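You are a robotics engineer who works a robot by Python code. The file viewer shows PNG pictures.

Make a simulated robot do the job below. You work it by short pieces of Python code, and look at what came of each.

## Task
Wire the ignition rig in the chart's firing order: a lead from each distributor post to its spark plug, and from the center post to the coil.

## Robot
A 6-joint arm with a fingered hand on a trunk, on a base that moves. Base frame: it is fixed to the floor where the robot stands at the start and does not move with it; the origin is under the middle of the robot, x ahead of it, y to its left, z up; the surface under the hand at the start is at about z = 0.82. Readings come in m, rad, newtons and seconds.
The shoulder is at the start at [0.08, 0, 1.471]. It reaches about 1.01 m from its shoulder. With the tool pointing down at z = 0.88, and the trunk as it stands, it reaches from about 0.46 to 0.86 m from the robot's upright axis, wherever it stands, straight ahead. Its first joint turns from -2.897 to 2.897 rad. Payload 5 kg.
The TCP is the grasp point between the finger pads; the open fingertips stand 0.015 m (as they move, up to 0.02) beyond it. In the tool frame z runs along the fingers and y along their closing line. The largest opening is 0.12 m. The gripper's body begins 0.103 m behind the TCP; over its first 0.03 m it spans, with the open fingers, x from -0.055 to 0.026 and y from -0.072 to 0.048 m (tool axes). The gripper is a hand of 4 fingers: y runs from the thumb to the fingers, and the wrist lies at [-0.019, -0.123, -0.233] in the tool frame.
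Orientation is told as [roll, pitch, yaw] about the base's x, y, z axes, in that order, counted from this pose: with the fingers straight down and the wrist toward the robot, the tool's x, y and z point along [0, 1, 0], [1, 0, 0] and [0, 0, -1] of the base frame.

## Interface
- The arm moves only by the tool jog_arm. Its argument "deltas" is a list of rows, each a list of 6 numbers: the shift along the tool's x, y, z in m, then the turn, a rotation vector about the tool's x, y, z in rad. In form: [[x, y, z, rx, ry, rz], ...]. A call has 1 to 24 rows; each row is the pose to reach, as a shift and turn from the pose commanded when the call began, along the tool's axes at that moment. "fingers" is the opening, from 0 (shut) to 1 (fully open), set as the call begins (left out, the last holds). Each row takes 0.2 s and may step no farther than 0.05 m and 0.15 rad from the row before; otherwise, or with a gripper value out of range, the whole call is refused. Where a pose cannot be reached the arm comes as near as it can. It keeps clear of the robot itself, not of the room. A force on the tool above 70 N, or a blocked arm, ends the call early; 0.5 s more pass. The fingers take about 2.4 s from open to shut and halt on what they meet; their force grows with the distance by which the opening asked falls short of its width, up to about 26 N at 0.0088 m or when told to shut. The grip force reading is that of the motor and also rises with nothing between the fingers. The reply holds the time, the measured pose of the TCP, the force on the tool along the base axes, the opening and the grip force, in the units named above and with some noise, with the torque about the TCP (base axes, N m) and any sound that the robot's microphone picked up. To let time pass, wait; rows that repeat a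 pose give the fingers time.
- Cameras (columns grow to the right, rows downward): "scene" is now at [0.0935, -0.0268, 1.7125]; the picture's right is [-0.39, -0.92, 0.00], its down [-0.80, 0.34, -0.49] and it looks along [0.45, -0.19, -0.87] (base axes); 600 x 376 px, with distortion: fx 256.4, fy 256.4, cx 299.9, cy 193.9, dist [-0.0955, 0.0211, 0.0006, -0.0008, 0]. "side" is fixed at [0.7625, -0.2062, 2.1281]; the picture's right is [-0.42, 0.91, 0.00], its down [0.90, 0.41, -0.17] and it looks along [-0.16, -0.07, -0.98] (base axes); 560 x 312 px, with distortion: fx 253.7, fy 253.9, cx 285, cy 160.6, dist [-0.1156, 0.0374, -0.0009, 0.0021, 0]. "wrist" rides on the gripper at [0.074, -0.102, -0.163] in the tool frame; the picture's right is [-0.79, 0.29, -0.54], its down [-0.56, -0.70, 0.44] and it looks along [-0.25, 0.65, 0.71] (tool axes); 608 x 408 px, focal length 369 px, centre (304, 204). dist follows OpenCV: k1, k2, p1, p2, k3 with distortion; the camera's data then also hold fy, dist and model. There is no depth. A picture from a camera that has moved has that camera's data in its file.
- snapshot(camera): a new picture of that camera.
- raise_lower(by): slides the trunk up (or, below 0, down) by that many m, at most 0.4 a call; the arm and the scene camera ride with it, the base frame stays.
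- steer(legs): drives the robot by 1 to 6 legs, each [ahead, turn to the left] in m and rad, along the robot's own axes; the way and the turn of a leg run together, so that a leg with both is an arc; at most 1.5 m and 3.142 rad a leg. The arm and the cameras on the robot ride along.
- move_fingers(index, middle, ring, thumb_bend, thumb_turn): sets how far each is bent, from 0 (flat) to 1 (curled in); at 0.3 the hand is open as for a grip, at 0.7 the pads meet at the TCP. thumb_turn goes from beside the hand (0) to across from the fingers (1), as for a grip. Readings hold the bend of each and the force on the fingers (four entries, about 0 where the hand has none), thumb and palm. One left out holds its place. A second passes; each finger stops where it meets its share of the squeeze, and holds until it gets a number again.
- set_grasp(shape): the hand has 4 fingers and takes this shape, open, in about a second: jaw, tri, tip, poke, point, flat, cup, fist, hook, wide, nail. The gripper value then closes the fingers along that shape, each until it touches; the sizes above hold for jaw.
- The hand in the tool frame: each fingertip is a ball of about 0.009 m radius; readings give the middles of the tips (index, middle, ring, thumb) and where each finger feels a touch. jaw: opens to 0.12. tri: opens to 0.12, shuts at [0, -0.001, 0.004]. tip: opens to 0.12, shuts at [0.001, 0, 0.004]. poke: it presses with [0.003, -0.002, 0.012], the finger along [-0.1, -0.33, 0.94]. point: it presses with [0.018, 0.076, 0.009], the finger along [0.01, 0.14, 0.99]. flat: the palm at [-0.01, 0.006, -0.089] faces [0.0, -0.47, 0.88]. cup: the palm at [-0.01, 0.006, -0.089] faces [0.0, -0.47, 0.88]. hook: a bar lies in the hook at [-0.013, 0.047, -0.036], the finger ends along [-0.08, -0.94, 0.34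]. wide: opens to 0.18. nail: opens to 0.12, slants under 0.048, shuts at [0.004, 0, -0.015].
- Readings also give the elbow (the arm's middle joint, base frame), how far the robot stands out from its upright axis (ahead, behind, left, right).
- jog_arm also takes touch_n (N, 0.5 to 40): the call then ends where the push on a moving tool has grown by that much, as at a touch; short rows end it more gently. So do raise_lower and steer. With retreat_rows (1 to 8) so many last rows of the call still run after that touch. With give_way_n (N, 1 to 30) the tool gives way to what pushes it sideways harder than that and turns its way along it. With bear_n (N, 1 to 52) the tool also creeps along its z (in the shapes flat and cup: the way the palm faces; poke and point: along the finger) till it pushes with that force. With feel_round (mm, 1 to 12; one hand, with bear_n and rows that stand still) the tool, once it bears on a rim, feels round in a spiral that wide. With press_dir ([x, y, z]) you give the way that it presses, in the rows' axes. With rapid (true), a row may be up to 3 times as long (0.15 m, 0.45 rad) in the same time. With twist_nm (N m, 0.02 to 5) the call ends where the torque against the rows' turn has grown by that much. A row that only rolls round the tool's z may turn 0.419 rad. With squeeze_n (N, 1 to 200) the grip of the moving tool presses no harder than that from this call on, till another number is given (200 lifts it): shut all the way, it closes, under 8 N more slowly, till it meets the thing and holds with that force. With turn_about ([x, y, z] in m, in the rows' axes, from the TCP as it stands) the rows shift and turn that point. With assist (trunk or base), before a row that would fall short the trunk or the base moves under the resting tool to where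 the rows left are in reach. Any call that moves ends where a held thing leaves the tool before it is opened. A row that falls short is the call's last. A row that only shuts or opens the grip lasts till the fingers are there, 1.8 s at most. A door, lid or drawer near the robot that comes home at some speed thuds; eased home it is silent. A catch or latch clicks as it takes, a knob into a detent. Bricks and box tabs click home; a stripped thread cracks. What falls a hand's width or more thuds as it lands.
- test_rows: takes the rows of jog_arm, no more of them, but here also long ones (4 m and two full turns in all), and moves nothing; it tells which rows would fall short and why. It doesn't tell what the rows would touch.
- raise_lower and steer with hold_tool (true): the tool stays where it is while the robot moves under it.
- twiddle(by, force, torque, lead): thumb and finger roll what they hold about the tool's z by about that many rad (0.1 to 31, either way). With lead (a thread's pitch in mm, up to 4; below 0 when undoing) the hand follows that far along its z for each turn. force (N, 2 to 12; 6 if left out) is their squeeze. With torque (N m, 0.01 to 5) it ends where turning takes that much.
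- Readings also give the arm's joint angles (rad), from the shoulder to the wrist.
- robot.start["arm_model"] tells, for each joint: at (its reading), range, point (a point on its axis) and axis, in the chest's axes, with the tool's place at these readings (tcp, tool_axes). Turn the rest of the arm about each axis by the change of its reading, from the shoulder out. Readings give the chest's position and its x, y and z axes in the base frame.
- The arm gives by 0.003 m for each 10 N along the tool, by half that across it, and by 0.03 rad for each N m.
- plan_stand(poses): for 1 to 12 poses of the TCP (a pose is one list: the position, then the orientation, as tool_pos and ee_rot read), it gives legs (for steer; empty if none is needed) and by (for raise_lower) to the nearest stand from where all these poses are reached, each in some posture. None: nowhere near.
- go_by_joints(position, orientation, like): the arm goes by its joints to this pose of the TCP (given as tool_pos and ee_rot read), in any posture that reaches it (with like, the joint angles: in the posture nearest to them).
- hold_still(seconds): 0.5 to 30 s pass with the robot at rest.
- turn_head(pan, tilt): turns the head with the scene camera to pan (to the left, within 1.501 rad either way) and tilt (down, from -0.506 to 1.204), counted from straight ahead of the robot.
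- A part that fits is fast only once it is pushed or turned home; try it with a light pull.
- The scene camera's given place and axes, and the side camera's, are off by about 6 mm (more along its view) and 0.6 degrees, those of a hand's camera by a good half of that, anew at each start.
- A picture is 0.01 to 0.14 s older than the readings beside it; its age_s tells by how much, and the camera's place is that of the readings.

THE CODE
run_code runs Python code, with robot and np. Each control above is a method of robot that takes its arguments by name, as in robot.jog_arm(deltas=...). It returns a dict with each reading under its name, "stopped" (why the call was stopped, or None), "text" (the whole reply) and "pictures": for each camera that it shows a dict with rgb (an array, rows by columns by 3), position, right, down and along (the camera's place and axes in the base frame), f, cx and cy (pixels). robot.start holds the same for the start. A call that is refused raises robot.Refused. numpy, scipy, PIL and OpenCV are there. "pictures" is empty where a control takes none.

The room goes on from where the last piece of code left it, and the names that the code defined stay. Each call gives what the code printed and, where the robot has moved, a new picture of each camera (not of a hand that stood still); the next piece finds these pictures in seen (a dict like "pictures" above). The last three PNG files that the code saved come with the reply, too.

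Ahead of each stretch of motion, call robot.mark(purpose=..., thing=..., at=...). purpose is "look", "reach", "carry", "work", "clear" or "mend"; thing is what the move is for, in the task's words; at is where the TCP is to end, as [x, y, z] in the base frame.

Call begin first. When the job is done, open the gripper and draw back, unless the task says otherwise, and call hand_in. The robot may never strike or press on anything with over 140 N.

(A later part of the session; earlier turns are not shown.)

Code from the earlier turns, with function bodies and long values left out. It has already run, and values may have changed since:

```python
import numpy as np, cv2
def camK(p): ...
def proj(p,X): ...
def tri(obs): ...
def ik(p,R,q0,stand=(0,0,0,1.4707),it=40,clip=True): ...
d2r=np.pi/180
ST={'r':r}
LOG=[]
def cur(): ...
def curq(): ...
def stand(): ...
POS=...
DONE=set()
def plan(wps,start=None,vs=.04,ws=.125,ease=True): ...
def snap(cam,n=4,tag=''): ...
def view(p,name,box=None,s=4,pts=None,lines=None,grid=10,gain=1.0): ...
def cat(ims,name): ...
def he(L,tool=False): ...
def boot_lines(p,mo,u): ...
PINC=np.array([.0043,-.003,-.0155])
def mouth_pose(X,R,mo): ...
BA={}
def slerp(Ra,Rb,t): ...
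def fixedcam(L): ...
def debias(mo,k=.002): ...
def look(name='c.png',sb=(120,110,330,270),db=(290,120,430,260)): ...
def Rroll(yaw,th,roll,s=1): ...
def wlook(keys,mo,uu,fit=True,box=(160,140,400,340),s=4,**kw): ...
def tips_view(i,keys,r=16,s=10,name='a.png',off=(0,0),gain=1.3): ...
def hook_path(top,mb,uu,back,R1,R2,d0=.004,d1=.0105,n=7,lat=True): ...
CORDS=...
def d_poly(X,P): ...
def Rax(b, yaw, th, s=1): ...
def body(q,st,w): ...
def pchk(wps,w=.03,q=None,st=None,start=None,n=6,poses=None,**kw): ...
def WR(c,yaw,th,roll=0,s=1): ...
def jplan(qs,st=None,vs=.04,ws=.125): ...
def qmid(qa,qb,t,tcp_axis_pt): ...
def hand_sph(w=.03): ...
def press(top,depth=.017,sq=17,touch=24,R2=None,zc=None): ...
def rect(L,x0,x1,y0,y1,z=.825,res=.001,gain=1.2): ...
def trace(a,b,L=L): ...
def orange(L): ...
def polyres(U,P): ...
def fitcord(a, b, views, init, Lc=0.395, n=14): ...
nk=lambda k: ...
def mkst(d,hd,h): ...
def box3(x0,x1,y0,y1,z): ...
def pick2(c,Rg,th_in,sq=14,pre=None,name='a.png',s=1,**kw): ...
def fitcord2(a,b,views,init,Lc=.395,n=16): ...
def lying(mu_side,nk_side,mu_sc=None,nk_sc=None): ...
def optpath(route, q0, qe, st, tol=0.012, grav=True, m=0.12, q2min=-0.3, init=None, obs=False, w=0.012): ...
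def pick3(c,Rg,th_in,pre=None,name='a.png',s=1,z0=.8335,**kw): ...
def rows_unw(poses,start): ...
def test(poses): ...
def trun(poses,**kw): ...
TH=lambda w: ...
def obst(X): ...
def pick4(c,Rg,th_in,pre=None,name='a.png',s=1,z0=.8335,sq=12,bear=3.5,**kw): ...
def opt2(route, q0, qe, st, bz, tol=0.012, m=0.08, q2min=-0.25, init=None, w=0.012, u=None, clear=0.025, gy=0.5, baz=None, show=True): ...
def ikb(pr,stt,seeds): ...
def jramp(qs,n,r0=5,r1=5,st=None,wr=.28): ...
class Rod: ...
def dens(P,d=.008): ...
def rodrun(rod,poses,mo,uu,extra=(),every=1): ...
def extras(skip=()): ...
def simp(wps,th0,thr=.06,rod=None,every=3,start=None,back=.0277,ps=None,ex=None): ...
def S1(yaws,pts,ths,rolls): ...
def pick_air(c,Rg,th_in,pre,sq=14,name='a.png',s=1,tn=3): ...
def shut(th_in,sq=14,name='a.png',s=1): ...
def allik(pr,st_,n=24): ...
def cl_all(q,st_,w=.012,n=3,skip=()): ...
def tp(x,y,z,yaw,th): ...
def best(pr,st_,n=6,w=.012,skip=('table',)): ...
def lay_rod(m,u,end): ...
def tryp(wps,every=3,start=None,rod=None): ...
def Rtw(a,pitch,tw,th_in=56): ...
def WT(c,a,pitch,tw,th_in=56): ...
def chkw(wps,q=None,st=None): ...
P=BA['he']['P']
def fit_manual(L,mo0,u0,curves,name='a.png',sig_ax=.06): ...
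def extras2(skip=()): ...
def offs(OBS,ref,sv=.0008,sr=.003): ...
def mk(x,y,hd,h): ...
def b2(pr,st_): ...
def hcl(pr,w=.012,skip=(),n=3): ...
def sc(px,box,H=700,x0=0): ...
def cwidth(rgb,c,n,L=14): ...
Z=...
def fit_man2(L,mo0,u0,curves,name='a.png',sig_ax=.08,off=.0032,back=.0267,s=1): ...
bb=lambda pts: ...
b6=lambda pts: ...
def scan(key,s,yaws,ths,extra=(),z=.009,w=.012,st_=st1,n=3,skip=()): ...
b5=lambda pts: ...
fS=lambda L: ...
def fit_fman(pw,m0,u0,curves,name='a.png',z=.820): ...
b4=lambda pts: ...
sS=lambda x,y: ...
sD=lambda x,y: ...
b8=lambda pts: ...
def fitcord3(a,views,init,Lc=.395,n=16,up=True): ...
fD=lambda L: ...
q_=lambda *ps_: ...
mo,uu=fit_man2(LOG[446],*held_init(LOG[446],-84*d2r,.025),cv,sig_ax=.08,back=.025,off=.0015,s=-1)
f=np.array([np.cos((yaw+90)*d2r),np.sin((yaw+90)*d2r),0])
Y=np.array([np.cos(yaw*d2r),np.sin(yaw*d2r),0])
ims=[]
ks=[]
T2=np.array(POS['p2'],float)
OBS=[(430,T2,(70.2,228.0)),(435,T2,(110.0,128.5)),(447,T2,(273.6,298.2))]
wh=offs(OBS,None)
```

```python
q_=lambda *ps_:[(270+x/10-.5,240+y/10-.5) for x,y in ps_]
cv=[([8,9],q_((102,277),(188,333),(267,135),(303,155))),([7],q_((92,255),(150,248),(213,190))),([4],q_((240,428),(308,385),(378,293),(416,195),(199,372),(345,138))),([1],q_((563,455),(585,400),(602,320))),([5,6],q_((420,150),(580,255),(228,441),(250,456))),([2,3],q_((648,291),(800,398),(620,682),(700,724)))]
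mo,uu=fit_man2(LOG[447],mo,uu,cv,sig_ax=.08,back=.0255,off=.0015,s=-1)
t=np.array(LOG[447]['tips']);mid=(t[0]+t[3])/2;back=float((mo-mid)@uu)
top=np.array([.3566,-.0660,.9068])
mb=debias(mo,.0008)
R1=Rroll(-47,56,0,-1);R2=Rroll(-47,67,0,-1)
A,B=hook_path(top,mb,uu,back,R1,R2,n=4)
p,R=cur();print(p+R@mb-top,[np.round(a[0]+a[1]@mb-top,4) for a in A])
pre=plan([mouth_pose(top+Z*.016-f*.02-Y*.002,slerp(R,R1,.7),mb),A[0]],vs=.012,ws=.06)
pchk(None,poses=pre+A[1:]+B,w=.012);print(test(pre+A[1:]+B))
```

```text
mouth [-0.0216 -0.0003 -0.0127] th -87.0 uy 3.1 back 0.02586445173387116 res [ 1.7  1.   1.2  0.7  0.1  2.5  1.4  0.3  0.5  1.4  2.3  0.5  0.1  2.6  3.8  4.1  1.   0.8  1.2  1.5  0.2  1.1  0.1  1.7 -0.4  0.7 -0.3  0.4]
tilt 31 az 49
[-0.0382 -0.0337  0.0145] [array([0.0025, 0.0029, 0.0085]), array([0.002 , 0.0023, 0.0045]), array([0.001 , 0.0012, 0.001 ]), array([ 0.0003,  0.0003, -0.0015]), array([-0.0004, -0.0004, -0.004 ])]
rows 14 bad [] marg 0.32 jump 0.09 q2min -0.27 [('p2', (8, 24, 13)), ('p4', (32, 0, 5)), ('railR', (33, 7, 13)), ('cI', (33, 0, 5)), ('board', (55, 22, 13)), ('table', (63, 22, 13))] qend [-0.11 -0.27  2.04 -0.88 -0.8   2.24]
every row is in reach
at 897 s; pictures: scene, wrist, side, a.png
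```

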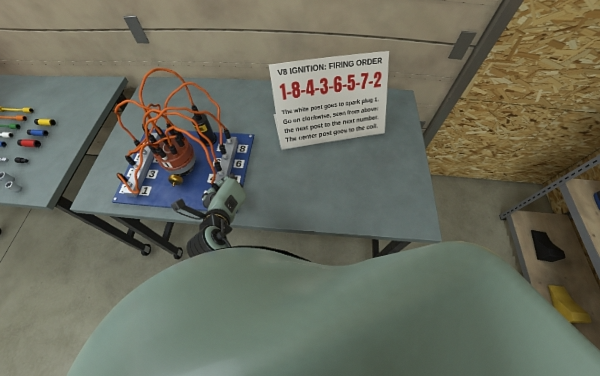

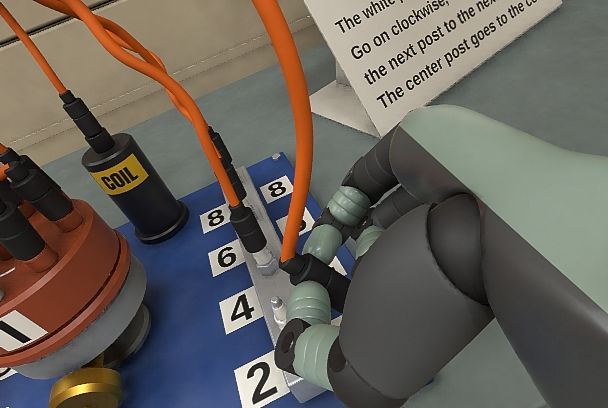

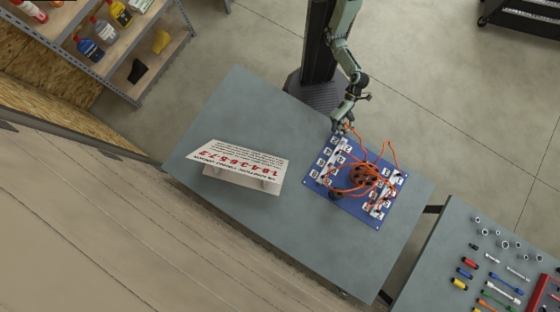

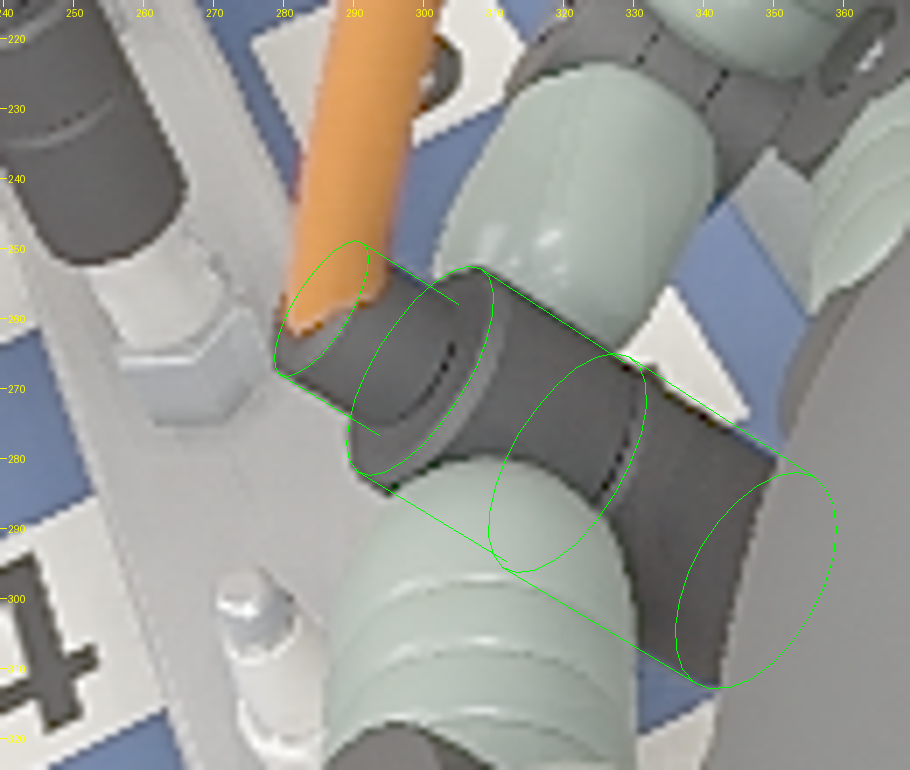

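```python
robot.mark(purpose='carry',thing='free boot of lead 2 onto spark plug 2',at=[float(v) for v in B[-1][0]])
r=trun(pre)
r=trun(A[1:]+B,touch_n=7)
p,R=cur();t=np.array(ST['r']['fingertips']);print('pinch-top',p+R@((t[0]+t[3])/2)-top)
i=snap('wrist',2);print(i);pw=he(LOG[i])
view(LOG[i]['p'],'b.png',(240,215,390,345),7,gain=2.0,pts={'top':proj(pw,top)[0],'base':proj(pw,top-Z*.03)[0]},lines=boot_lines(pw,top-Z*.0105,-Z))
j1,j2=look('c.png',(180,150,260,220),(320,120,370,165))
```

```text
t 898.2 stop None p [0.3754, -0.0489, 0.9277] e [0.981, 0.002, -0.82] F [-0.3, -1.4, -0.4] w 0.0099 g 15.6 q [-0.126, -0.164, 0.0, 2.11, -0.705, -1.072, 1.927] h 1.3592
   | touch: [[0.0041, 0.0073, -0.0154], -, -, [0.0034, -0.0091, -0.0165]]
   | joints allow a turn about the tool's z of: [1.571, -0.873]
t 900.3 stop None p [0.3664, -0.058, 0.9123] e [1.171, -0.001, -0.815] F [3.2, 2.1, 2.7] w 0.0099 g 14.7 q [-0.11, -0.265, 0.0, 2.035, -0.88, -0.799, 2.239] h 1.3592
   | touch: [[0.0025, 0.0072, -0.0129], -, -, [0.0027, -0.0091, -0.0161]]
   | joints allow a turn about the tool's z of: [1.745, -0.175]
pinch-top [-0.0009  0.      0.0156]
450
at 900 s; pictures: scene, wrist, side, b.png, c.png
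```

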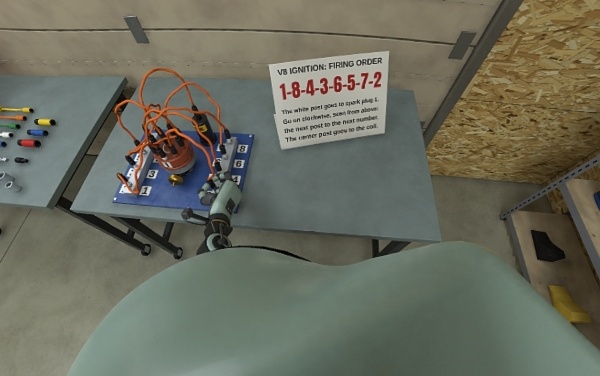

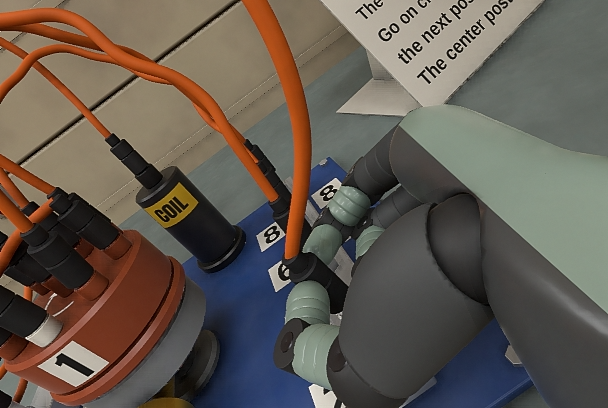

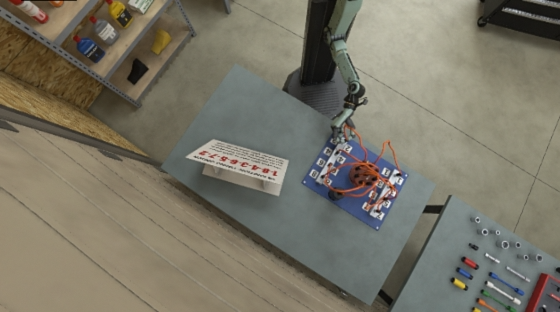

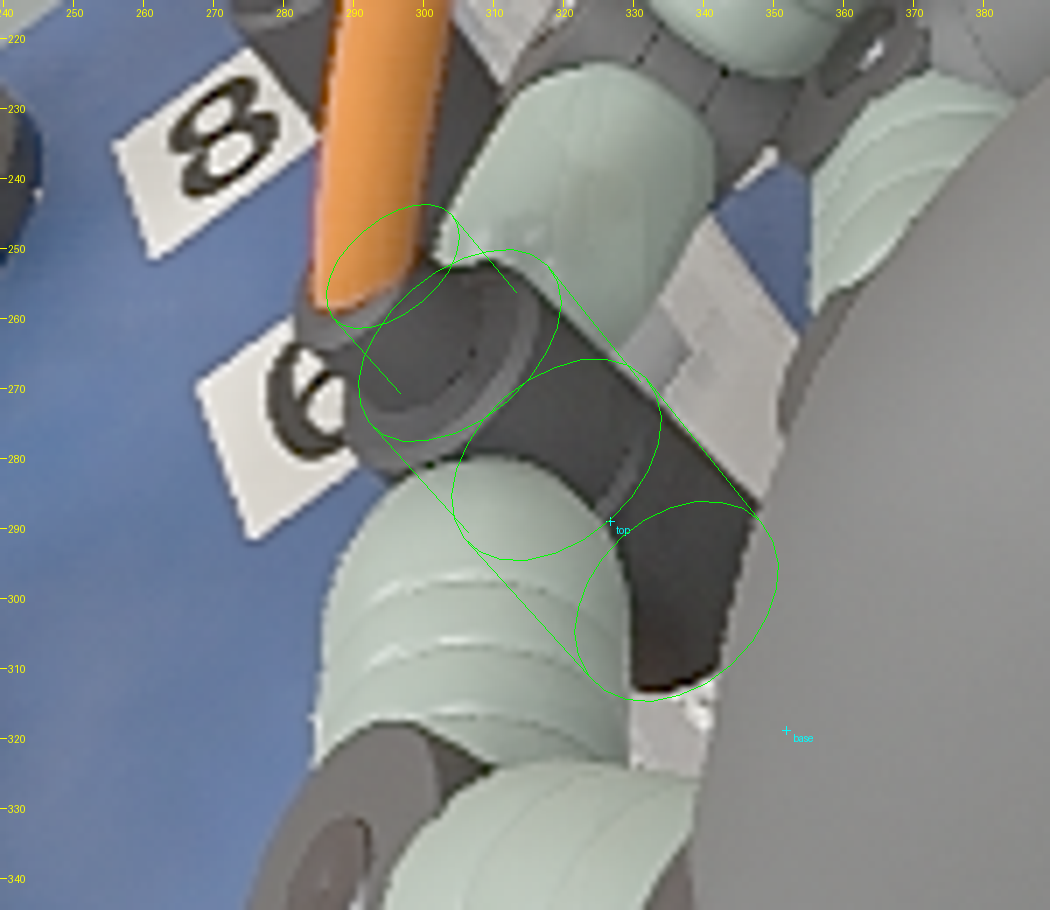

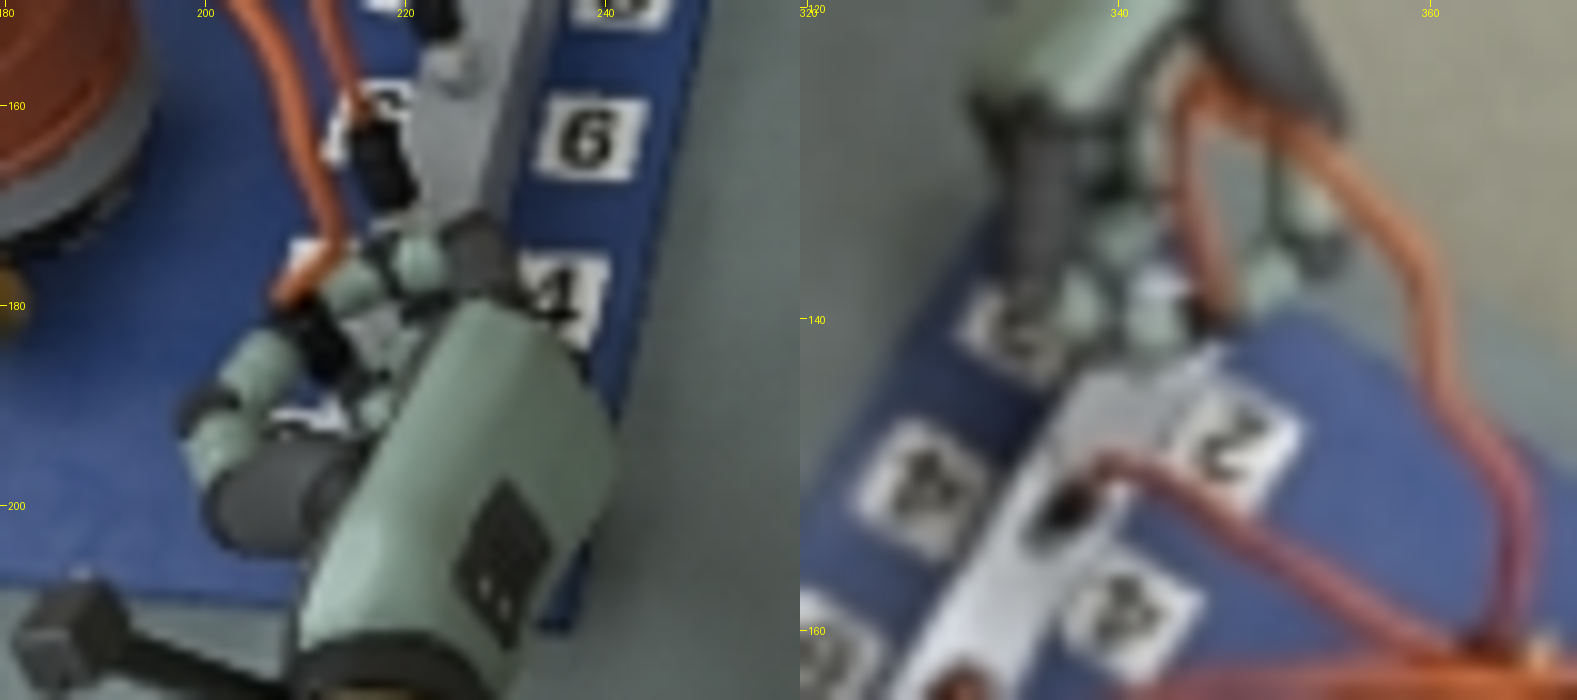

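```python
robot.mark(purpose='work',thing='press the boot of lead 2 onto spark plug 2',at=[float(v) for v in cur()[0]-Z*.012])
r=press(top,depth=.015,sq=21)
p,R=cur();t=np.array(ST['r']['fingertips']);print('pinch-top',p+R@((t[0]+t[3])/2)-top)
i=snap('wrist',2);print(i);pw=he(LOG[i])
view(LOG[i]['p'],'b.png',(240,215,390,345),7,gain=2.0,pts={'top':proj(pw,top)[0]},lines=boot_lines(pw,top-Z*.018,-Z))
```

```text
pinch-top [-0.0009  0.      0.0156]
rows 6 bad [] marg 0.53 jump 0.01 q2min -0.27 [('p2', (-3, 24, 5)), ('railR', (22, 7, 5)), ('board', (40, 22, 5))] qend [-0.11 -0.27  1.99 -0.91 -0.77  2.29]
t 901.8 stop None p [0.3679, -0.0586, 0.9035] e [1.176, -0.002, -0.815] F [4.7, -0.4, 13.9] w 0.0103 g 20.5 q [-0.108, -0.267, 0.0, 2.004, -0.906, -0.773, 2.274] h 1.3592
   | touch: [[0.004, 0.0075, -0.0134], -, -, [0.0042, -0.0087, -0.0171]]
   | joints allow a turn about the tool's z of: [1.745, -0.175]
   | heard: snap
pinch-top [ 0.0014 -0.0006  0.007 ]
453
at 902 s; pictures: scene, wrist, side, b.png
```

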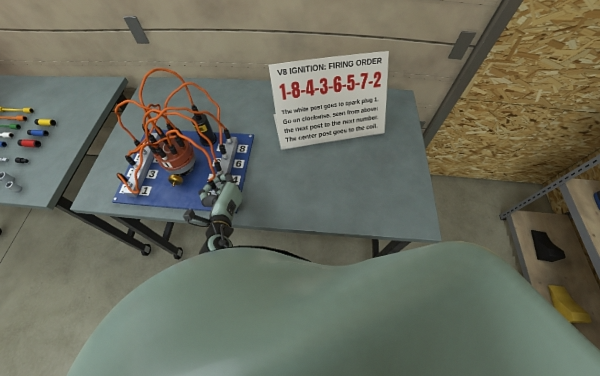

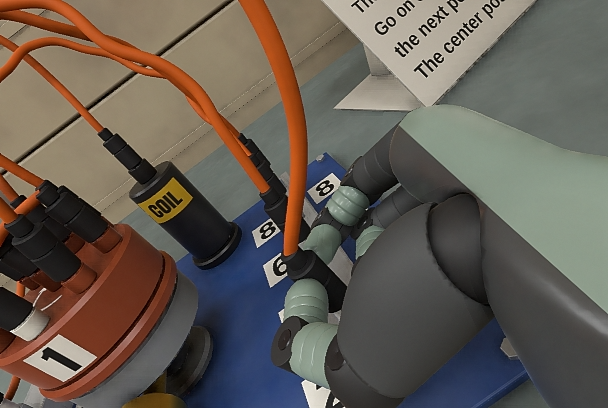

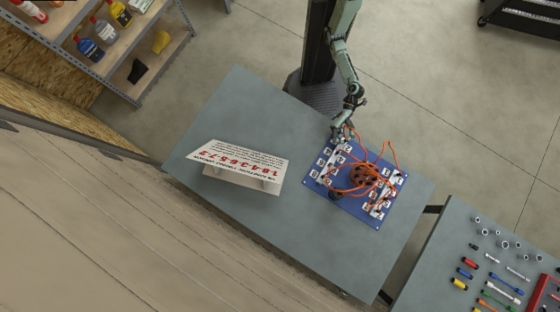

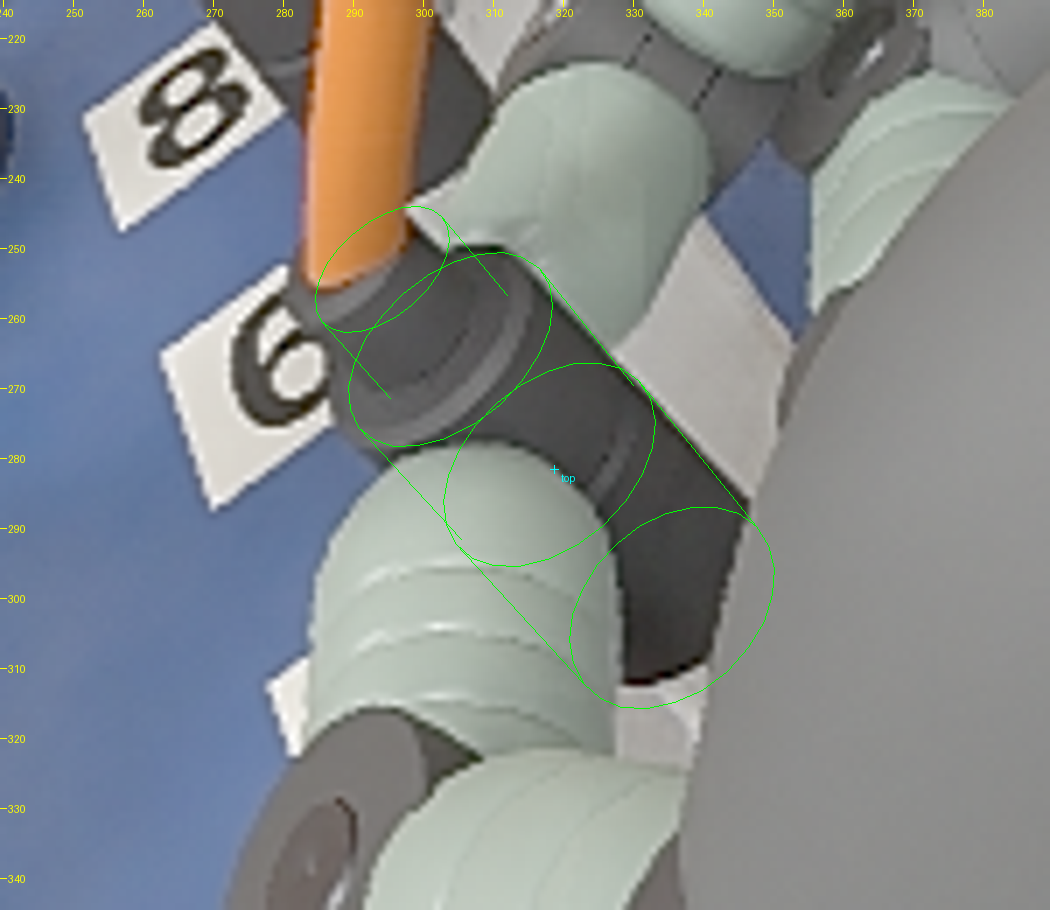

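```python
DONE.add('p2')
j1,j2=look('c.png',(150,110,260,220),(320,115,380,175))
S=fixedcam(LOG[j1]);D=fixedcam(LOG[j2]);pw=he(LOG[453]);print(pw['position'])
```

```text
[ 0.2093 -0.0687  1.0352]
at 902 s; pictures: c.png
```

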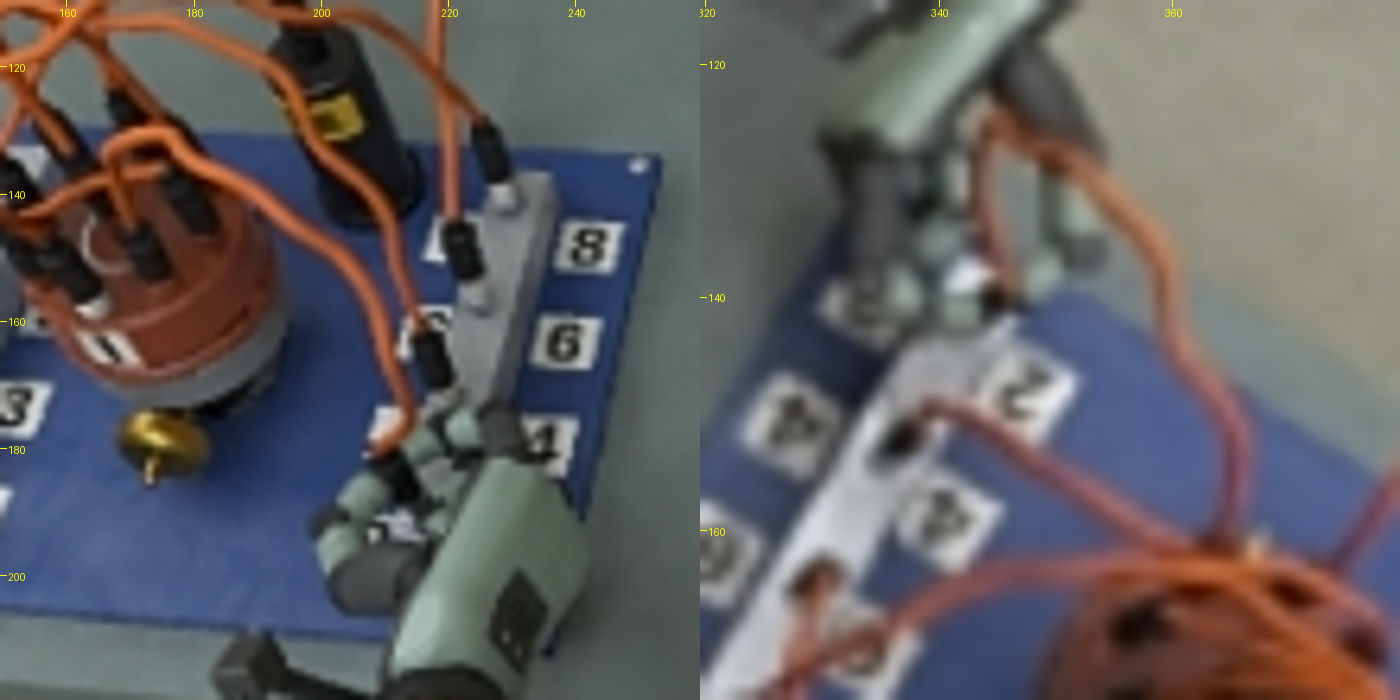

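```python
sb_=(150,110,260,220);db_=(320,115,380,175)
sv=[sc(p,sb_) for p in [(385,447),(407,420),(395,370),(378,310),(345,258),(290,222),(235,185),(190,155),(155,132),(112,145),(115,190)]]
dv=[sc(p,db_,x0=700) for p in [(1000,270),(982,200),(993,122),(1070,160),(1130,215),(1168,285),(1178,355),(1225,410),(1242,470),(1228,525)]]
wv=[(292,235),(297,180),(295,130),(283,80),(268,40),(253,5)]
X=fitcord2(nk('d2'),top+Z*.024,[(pw,wv,.001),(S,sv,.003),(D,dv,.004)],[[.41,.045,1.04],[.37,.02,1.08],[.33,-.03,1.08],[.32,-.08,1.03],[.34,-.075,.97]])
print(X.round(3));CORDS['G']=X
p,R=cur();c0=p+R@PINC;f=np.array([np.cos(43*d2r),np.sin(43*d2r),0])
rel=[(p+Z*.003,R),(p+Z*.005,R),(p+Z*.005,R)]
wps=[WR(c0+Z*.007-f*.018,-47,61,0,-1),WR([.327,-.105,.93],-44,50,0,-1),WR([.33,-.16,.955],-32,36,0,-1),WR([.345,-.235,1.0],-15,18,0,-1),WR([.36,-.30,1.04],5,4,0,-1)]
ps=plan(wps,start=rel[-1],vs=.03,ws=.11)
DONE.discard('p2');pchk(None,poses=ps,w=.025);DONE.add('p2');pchk(None,poses=ps,w=.025);print(test(rel+ps))
q=curq()
for k,(a,b) in enumerate(ps):
    q,e=ik(a,b,q,stand());print(k,a.round(3),q.round(2),cl_all(q,stand(),.025,3),cl_all(q,stand(),.12,3))
```

```text
cost 14.3
[[ 0.446  0.048  1.009]
 [ 0.44   0.038  1.033]
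 [ 0.433  0.028  1.058]
 [ 0.425  0.015  1.08 ]
 [ 0.416 -0.003  1.097]
 [ 0.403 -0.023  1.109]
 [ 0.386 -0.043  1.113]
 [ 0.37  -0.064  1.109]
 [ 0.359 -0.085  1.097]
 [ 0.35  -0.101  1.078]
 [ 0.341 -0.108  1.053]
 [ 0.336 -0.107  1.027]
 [ 0.336 -0.102  1.   ]
 [ 0.341 -0.092  0.976]
 [ 0.349 -0.078  0.954]
 [ 0.357 -0.066  0.931]]
rows 15 bad [14] marg 0.0 jump 0.24 q2min -0.3 [('p2', (11, 24, 0)), ('cG', (11, 24, 0)), ('railR', (39, 7, 0)), ('p4', (48, 24, 0)), ('board', (54, 22, 0)), ('cI', (54, 24, 0))] qend [ 0.74  0.26  2.38  0.23 -2.01 -0.06]
rows 15 bad [14] marg 0.0 jump 0.24 q2min -0.3 [('p2', (1, 24, 0)), ('cG', (11, 24, 0)), ('railR', (39, 7, 0)), ('p4', (48, 24, 0)), ('board', (54, 22, 0)), ('cI', (54, 24, 0))] qend [ 0.74  0.26  2.38  0.23 -2.01 -0.06]
would fall short: row 5, 6, 7, 8, 9, 10, 11, 12, 13, 14, 15, 16, 17, 18, 19 (row 5: the arm would meet the robot's body; short by 0.005 m and 0.035 rad; another posture of the arm reaches the last pose; with assist the robot looks for a place from which the rows are in reach)
0 [ 0.359 -0.066  0.909] [-0.11 -0.27  2.07 -0.82 -0.85  2.15] [('p2', (1, 24)), ('cG', (11, 24)), ('railR', (39, 7))] [('p2', (23, 6)), ('cG', (28, 6)), ('p4', (37, 24))]
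1 [ 0.346 -0.08   0.911] [-0.09 -0.29  2.15 -0.71 -0.95  1.96] [('p2', (15, 24)), ('cG', (20, 24)), ('railR', (49, 25))] [('cG', (41, 6)), ('p2', (42, 6)), ('p4', (54, 24))]
2 [ 0.336 -0.096  0.915] [-0.04 -0.3   2.24 -0.59 -1.05  1.76] [('cG', (31, 24)), ('p2', (32, 24)), ('railR', (57, 25))] [('cG', (49, 6)), ('p2', (59, 6)), ('p4', (70, 24))]
3 [ 0.335 -0.114  0.921] [ 0.05 -0.29  2.3  -0.44 -1.11  1.53] [('cG', (37, 25)), ('p2', (46, 25)), ('railR', (68, 25))] [('cG', (55, 6)), ('p2', (68, 25)), ('railR', (79, 25))]
4 [ 0.336 -0.133  0.929] [ 0.16 -0.27  2.35 -0.29 -1.19  1.29] [('cG', (42, 25)), ('p2', (62, 25)), ('railR', (84, 25))] [('cG', (58, 4)), ('p2', (77, 25)), ('railR', (88, 25))]
5 [ 0.336 -0.153  0.938] [ 0.27 -0.23  2.39 -0.17 -1.3   1.08] [('cG', (52, 25)), ('p2', (79, 25)), ('railR', (103, 25))] [('cG', (63, 4)), ('p2', (90, 25)), ('railR', (103, 25))]
6 [ 0.336 -0.172  0.948] [ 0.35 -0.18  2.42 -0.08 -1.41  0.89] [('cG', (64, 19)), ('p2', (96, 25)), ('p4', (119, 24))] [('cG', (73, 25)), ('p2', (104, 25)), ('railR', (121, 25))]
7 [ 0.339 -0.192  0.959] [ 0.44 -0.12  2.44 -0.01 -1.53  0.73] [('cG', (77, 19)), ('p2', (115, 25)), ('p4', (131, 24))] [('cG', (83, 25)), ('p2', (120, 25)), ('p4', (134, 24))]
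8 [ 0.343 -0.212  0.971] [ 0.5  -0.04  2.44  0.04 -1.64  0.58] [('cG', (93, 3)), ('p2', (134, 25)), ('p4', (146, 24))] [('cG', (96, 25)), ('p2', (138, 25)), ('p4', (148, 24))]
9 [ 0.347 -0.232  0.982] [ 0.56  0.03  2.44  0.07 -1.76  0.44] [('cG', (108, 3)), ('p2', (154, 25)), ('p4', (160, 24))] [('cG', (112, 25)), ('p2', (158, 25)), ('cI', (160, 24))]
10 [ 0.351 -0.25   0.993] [ 0.61  0.09  2.43  0.12 -1.83  0.31] [('cG', (126, 3)), ('p2', (174, 25)), ('cI', (174, 24))] [('cG', (130, 25)), ('cI', (173, 24)), ('chart', (174, 20))]
11 [ 0.355 -0.268  1.003] [ 0.66  0.15  2.42  0.16 -1.89  0.18] [('cG', (145, 19)), ('table', (189, 24)), ('cI', (189, 0))] [('cG', (150, 25)), ('chart', (175, 20)), ('chartback', (176, 0))]
12 [ 0.359 -0.285  1.013] [ 0.71  0.2   2.4   0.19 -1.95  0.06] [('cG', (163, 19)), ('table', (193, 34)), ('cI', (201, 0))] [('cG', (169, 4)), ('chart', (177, 20)), ('chartback', (179, 0))]
13 [ 0.362 -0.297  1.021] [ 0.73  0.24  2.39  0.22 -1.99 -0.02] [('cG', (176, 24)), ('table', (184, 34)), ('cI', (209, 0))] [('chart', (178, 20)), ('chartback', (182, 0)), ('cG', (182, 4))]
14 [ 0.363 -0.303  1.024] [ 0.74  0.26  2.38  0.23 -2.01 -0.06] [('table', (180, 34)), ('cG', (181, 24)), ('cI', (214, 0))] [('chart', (179, 20)), ('table', (180, 34)), ('chartback', (183, 0))]
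at 902 s; pictures: scene, wrist, side
```

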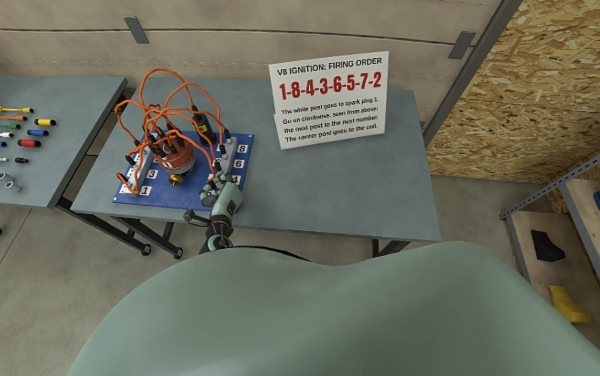

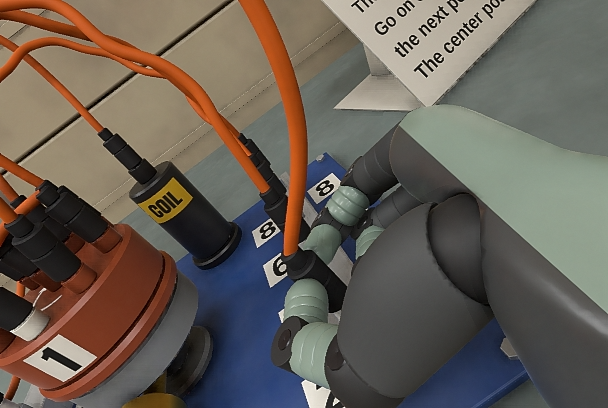

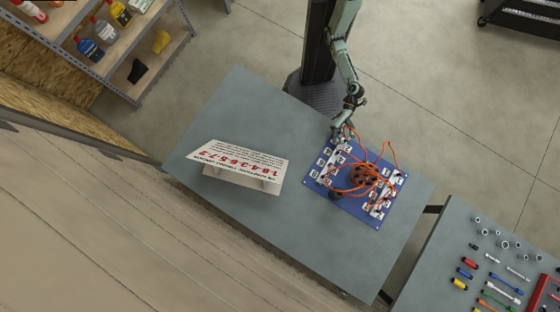

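```python
wps=[WR(c0+Z*.009-f*.016,-47,56,0,-1),WR([.333,-.10,.935],-45,43,0,-1),WR([.335,-.155,.95],-34,30,0,-1),WR([.35,-.235,.975],-15,16,0,-1),WR([.37,-.31,.995],5,8,0,-1)]
ps=plan(wps,start=rel[-1],vs=.03,ws=.11)
print(test(rel+ps))
q=curq()
for k,(a,b) in enumerate(ps):
    q,e=ik(a,b,q,stand());print(k,a.round(3),q.round(2),cl_all(q,stand(),.025,3))
```

```text
every row is in reach
0 [ 0.364 -0.062  0.909] [-0.11 -0.26  2.06 -0.82 -0.85  2.15] [('p2', (-1, 24)), ('cG', (9, 24)), ('railR', (35, 7))]
1 [ 0.357 -0.068  0.91 ] [-0.11 -0.25  2.12 -0.74 -0.97  2.  ] [('p2', (3, 24)), ('cG', (11, 24)), ('railR', (46, 7))]
2 [ 0.349 -0.077  0.912] [-0.1  -0.24  2.18 -0.66 -1.09  1.85] [('p2', (11, 24)), ('cG', (16, 24)), ('railR', (51, 25))]
3 [ 0.342 -0.089  0.918] [-0.07 -0.22  2.24 -0.59 -1.21  1.7 ] [('cG', (22, 24)), ('p2', (23, 24)), ('railR', (58, 25))]
4 [ 0.34  -0.104  0.923] [-0.02 -0.2   2.28 -0.51 -1.3   1.53] [('cG', (26, 25)), ('p2', (35, 25)), ('railR', (66, 25))]
5 [ 0.34  -0.123  0.927] [ 0.07 -0.19  2.33 -0.41 -1.35  1.33] [('cG', (33, 25)), ('p2', (49, 25)), ('railR', (76, 25))]
6 [ 0.34  -0.144  0.932] [ 0.17 -0.16  2.36 -0.31 -1.42  1.14] [('cG', (43, 19)), ('p2', (67, 25)), ('railR', (92, 25))]
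7 [ 0.34  -0.164  0.937] [ 0.26 -0.14  2.38 -0.22 -1.48  0.96] [('cG', (56, 19)), ('p2', (85, 25)), ('railR', (109, 25))]
8 [ 0.343 -0.185  0.944] [ 0.35 -0.1   2.4  -0.13 -1.54  0.79] [('cG', (70, 3)), ('p2', (104, 19)), ('p4', (123, 24))]
9 [ 0.347 -0.206  0.95 ] [ 0.44 -0.06  2.4  -0.05 -1.6   0.62] [('cG', (86, 3)), ('p2', (123, 19)), ('table', (136, 24))]
10 [ 0.351 -0.226  0.956] [ 0.52 -0.01  2.39  0.01 -1.67  0.47] [('cG', (105, 3)), ('table', (142, 24)), ('p2', (144, 19))]
11 [ 0.355 -0.247  0.962] [ 0.59  0.04  2.38  0.08 -1.73  0.32] [('cG', (123, 16)), ('table', (148, 24)), ('p2', (165, 25))]
12 [ 0.36  -0.268  0.968] [ 0.67  0.08  2.36  0.17 -1.77  0.18] [('cG', (140, 16)), ('table', (153, 24)), ('p4', (184, 24))]
13 [ 0.366 -0.289  0.973] [ 0.74  0.13  2.33  0.24 -1.81  0.05] [('cG', (158, 16)), ('table', (159, 24)), ('chartback', (188, 20))]
14 [ 0.371 -0.304  0.977] [ 0.79  0.16  2.3   0.29 -1.84 -0.04] [('table', (163, 24)), ('cG', (173, 16)), ('chartback', (186, 20))]
15 [ 0.373 -0.312  0.979] [ 0.81  0.18  2.28  0.31 -1.86 -0.09] [('table', (164, 24)), ('cG', (180, 16)), ('chartback', (186, 20))]
at 902 s; pictures: scene, wrist, side
```

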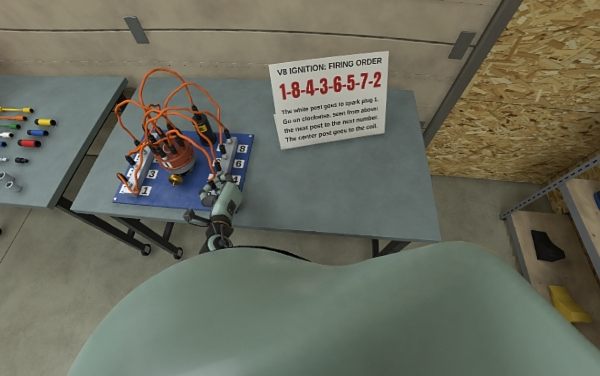

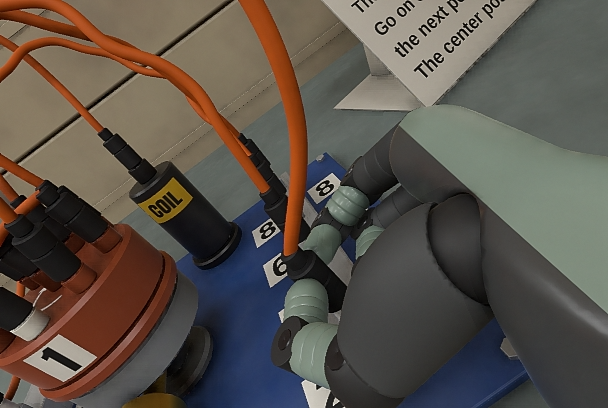

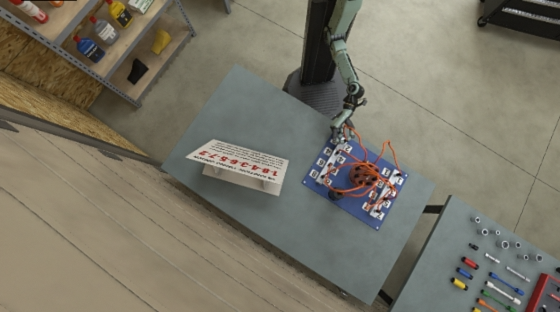

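```python
robot.mark(purpose='clear',thing='boot of lead 2 on spark plug 2',at=[float(v) for v in ps[-1][0]])
r=trun(rel+[rel[-1]]+ps[:7],fingers=.27,squeeze_n=200)
i=snap('wrist',3);print(i)
view(LOG[i]['p'],'b.png',(0,0,608,408),2,gain=1.5,grid=40)
```

```text
t 904.4 stop None p [0.3389, -0.1426, 0.9261] e [0.548, 0.004, -0.624] F [-0.1, -0.1, -0.5] w 0.0339 g 0.0 q [0.166, -0.171, 0.0, 2.353, -0.312, -1.419, 1.148] h 1.36
   | joints allow a turn about the tool's z of: [0.698, -2.618]
456
at 904 s; pictures: scene, wrist, side, b.png
```

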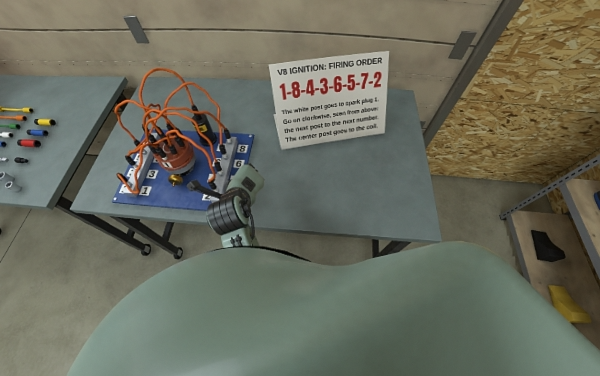

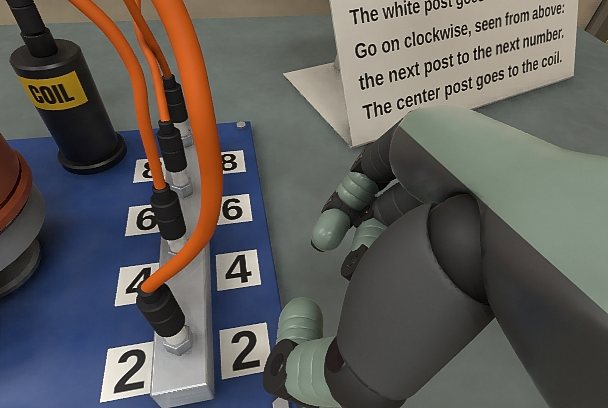

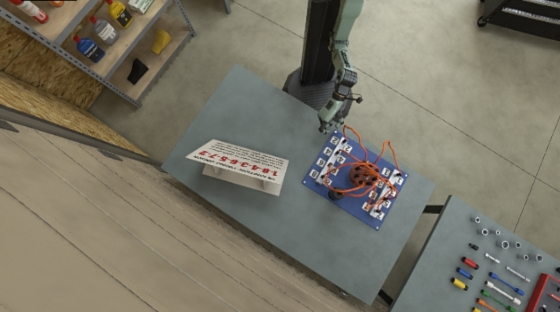

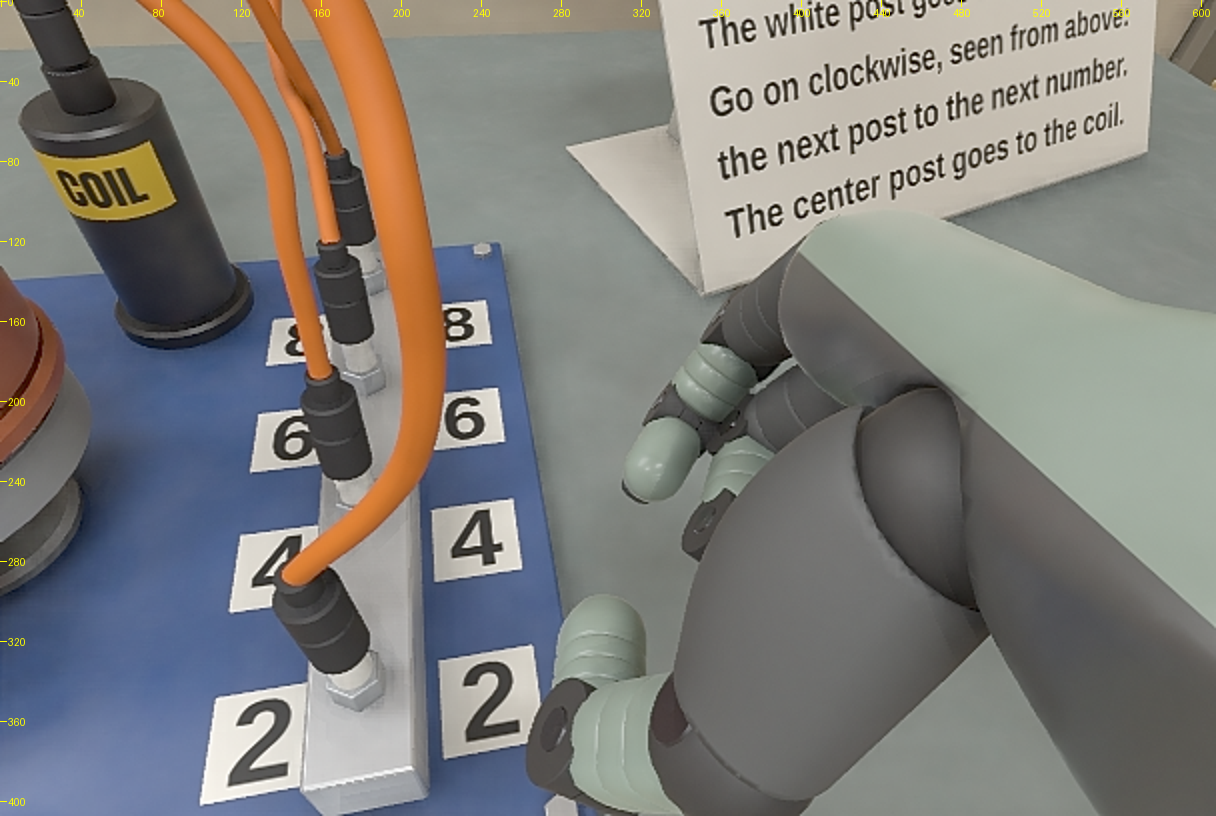

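```python
pt=he(LOG[456],True);st_=stand()
for c_,yaw,th in [([.40,-.28,1.0],40,10),([.40,-.28,1.0],55,20),([.40,-.28,1.0],70,20),([.42,-.28,1.02],55,30),([.42,-.30,1.02],65,35),([.40,-.30,1.0],80,20)]:
  for roll in (0,15,30):
    p,R=WR(c_,yaw,th,roll,-1);q,e=ik(p,R,np.array([.8,.2,2.2,.4,-1.8,-.5]),st_)
    uv=np.array([proj(pt,R.T@(np.array(POS[k])+Z*.01-p))[0] for k in POS])
    print(c_,yaw,th,roll,round(e,4),q.round(2),uv.min(0).round(0),uv.max(0).round(0),cl_all(q,st_,.12,2))
print(POS.keys())
```

```text
[0.4, -0.28, 1.0] 40 10 0 0.0 [ 0.83  0.37  1.99  0.67 -1.98 -0.5 ] [  56. -104.] [330. 105.] [('p6', (130, 20)), ('cI', (135, 20))]
[0.4, -0.28, 1.0] 40 10 15 0.0 [ 0.93  0.26  2.03  0.87 -1.77 -0.59] [ 44. -21.] [296. 157.] [('cI', (143, 0)), ('p6', (146, 0))]
[0.4, -0.28, 1.0] 40 10 30 0.0 [ 1.01  0.15  2.01  1.09 -1.56 -0.75] [21. 46.] [265. 207.] [('table', (132, 3)), ('cI', (154, 0))]
[0.4, -0.28, 1.0] 55 20 0 0.0392 [ 0.86  0.49  1.74  0.87 -2.01 -0.61] [182. -36.] [402. 137.] [('p6', (120, 0)), ('cI', (125, 20))]
[0.4, -0.28, 1.0] 55 20 15 0.0 [ 0.94  0.42  1.74  1.08 -1.96 -0.7 ] [168.  44.] [371. 190.] [('cI', (127, 0)), ('p6', (138, 0))]
[0.4, -0.28, 1.0] 55 20 30 0.0 [ 1.01  0.35  1.69  1.3  -1.83 -0.84] [151. 110.] [344. 241.] [('table', (131, 3)), ('cG', (140, 0))]
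[0.4, -0.28, 1.0] 70 20 0 0.0833 [ 0.83  0.57  1.6   0.9  -2.01 -0.8 ] [240. -14.] [476. 167.] [('p6', (110, 0)), ('cE', (111, 20))]
[0.4, -0.28, 1.0] 70 20 15 0.0367 [ 0.91  0.52  1.56  1.13 -2.01 -0.87] [225.  66.] [436. 217.] [('cI', (118, 0)), ('p6', (130, 0))]
[0.4, -0.28, 1.0] 70 20 30 0.0 [ 0.97  0.48  1.48  1.34 -2.01 -0.97] [207. 133.] [405. 267.] [('cG', (123, 0)), ('table', (131, 3))]
[0.42, -0.28, 1.02] 55 30 0 0.0504 [ 0.87  0.6   1.54  0.97 -2.01 -0.52] [180.   8.] [385. 166.] [('chart', (118, 22)), ('chartback', (127, 22))]
[0.42, -0.28, 1.02] 55 30 15 0.0 [ 0.94  0.53  1.54  1.17 -2.   -0.62] [170.  82.] [367. 209.] [('cI', (137, 0)), ('p6', (143, 0))]
[0.42, -0.28, 1.02] 55 30 30 0.0 [ 0.99  0.48  1.49  1.37 -1.89 -0.77] [155. 146.] [350. 263.] [('cI', (149, 24)), ('table', (150, 3))]
[0.42, -0.3, 1.02] 65 35 0 0.0932 [ 0.88  0.71  1.31  1.   -2.01 -0.66] [225.  13.] [432. 155.] [('chart', (96, 22)), ('chartback', (112, 22))]
[0.42, -0.3, 1.02] 65 35 15 0.0556 [ 0.94  0.66  1.28  1.21 -2.01 -0.75] [220.  91.] [414. 211.] [('chart', (118, 22)), ('chartback', (126, 22))]
[0.42, -0.3, 1.02] 65 35 30 0.0269 [ 0.98  0.63  1.2   1.4  -2.01 -0.88] [208. 159.] [399. 268.] [('chart', (136, 22)), ('chartback', (140, 22))]
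[0.4, -0.3, 1.0] 80 20 0 0.1208 [ 0.84  0.64  1.49  0.89 -2.01 -0.97] [280.  -1.] [520. 180.] [('chart', (103, 22)), ('cE', (119, 20))]
[0.4, -0.3, 1.0] 80 20 15 0.084 [ 0.91  0.61  1.41  1.13 -2.01 -1.02] [262.  78.] [475. 229.] [('chart', (123, 22)), ('chartback', (131, 22))]
[0.4, -0.3, 1.0] 80 20 30 0.0557 [ 0.97  0.59  1.3   1.34 -2.01 -1.1 ] [243. 146.] [441. 279.] [('table', (133, 3)), ('chart', (139, 22))]
dict_keys(['p1', 'p3', 'p5', 'p7', 'p2', 'p4', 'p6', 'p8', 'coil', 'dc', 'd1', 'd8', 'd4', 'd3', 'd6', 'd5', 'd7', 'd2'])
at 904 s; pictures: none, as the robot has not moved
```

```python
wps=[WR([.345,-.225,.97],-14,20,3,-1),WR([.37,-.285,.99],15,15,9,-1),WR([.39,-.31,1.0],45,14,18,-1)]
ps=plan(wps,vs=.035,ws=.125);pchk(None,poses=ps[:5],w=.07);pchk(None,poses=ps,w=.12);print(test(ps))
robot.mark(purpose='clear',thing='the wired ignition rig',at=[float(v) for v in ps[-1][0]])
r=trun(ps,fingers=1.0)
i=snap('wrist',4);print(i);pw=he(LOG[i])
view(LOG[i]['p'],'b.png',(20,0,400,260),4,gain=1.5,grid=20,pts={k:proj(pw,np.array(POS[k]))[0] for k in POS})
j1,j2=look('c.png',(100,60,270,220),(290,110,420,230))
```

```text
rows 5 bad [] marg 0.16 jump 0.22 q2min -0.17 [('cG', (56, 25, 0)), ('p2', (80, 25, 0)), ('railR', (96, 25, 0)), ('p4', (104, 24, 0)), ('cI', (106, 24, 0)), ('board', (110, 25, 0))] qend [ 0.66 -0.04  2.39  0.23 -1.59  0.25]
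rows 14 bad [] marg 0.16 jump 0.22 q2min -0.17 [('cG', (59, 4, 0)), ('p2', (87, 25, 0)), ('railR', (98, 25, 0)), ('p4', (108, 24, 0)), ('board', (110, 25, 0)), ('cI', (110, 24, 0))] qend [ 1.03  0.3   1.92  1.04 -1.84 -0.68]
every row is in reach
t 907.6 stop None p [0.3935, -0.3058, 0.9864] e [0.241, -0.315, 0.782] F [-0.7, -0.8, 0.4] w 0.1147 g 0.1 q [1.033, 0.298, 0.0, 1.929, 1.038, -1.843, -0.682] h 1.36
   | joints allow a turn about the tool's z of: [1.571, -0.349]
457
at 908 s; pictures: scene, wrist, side, b.png, c.png
```

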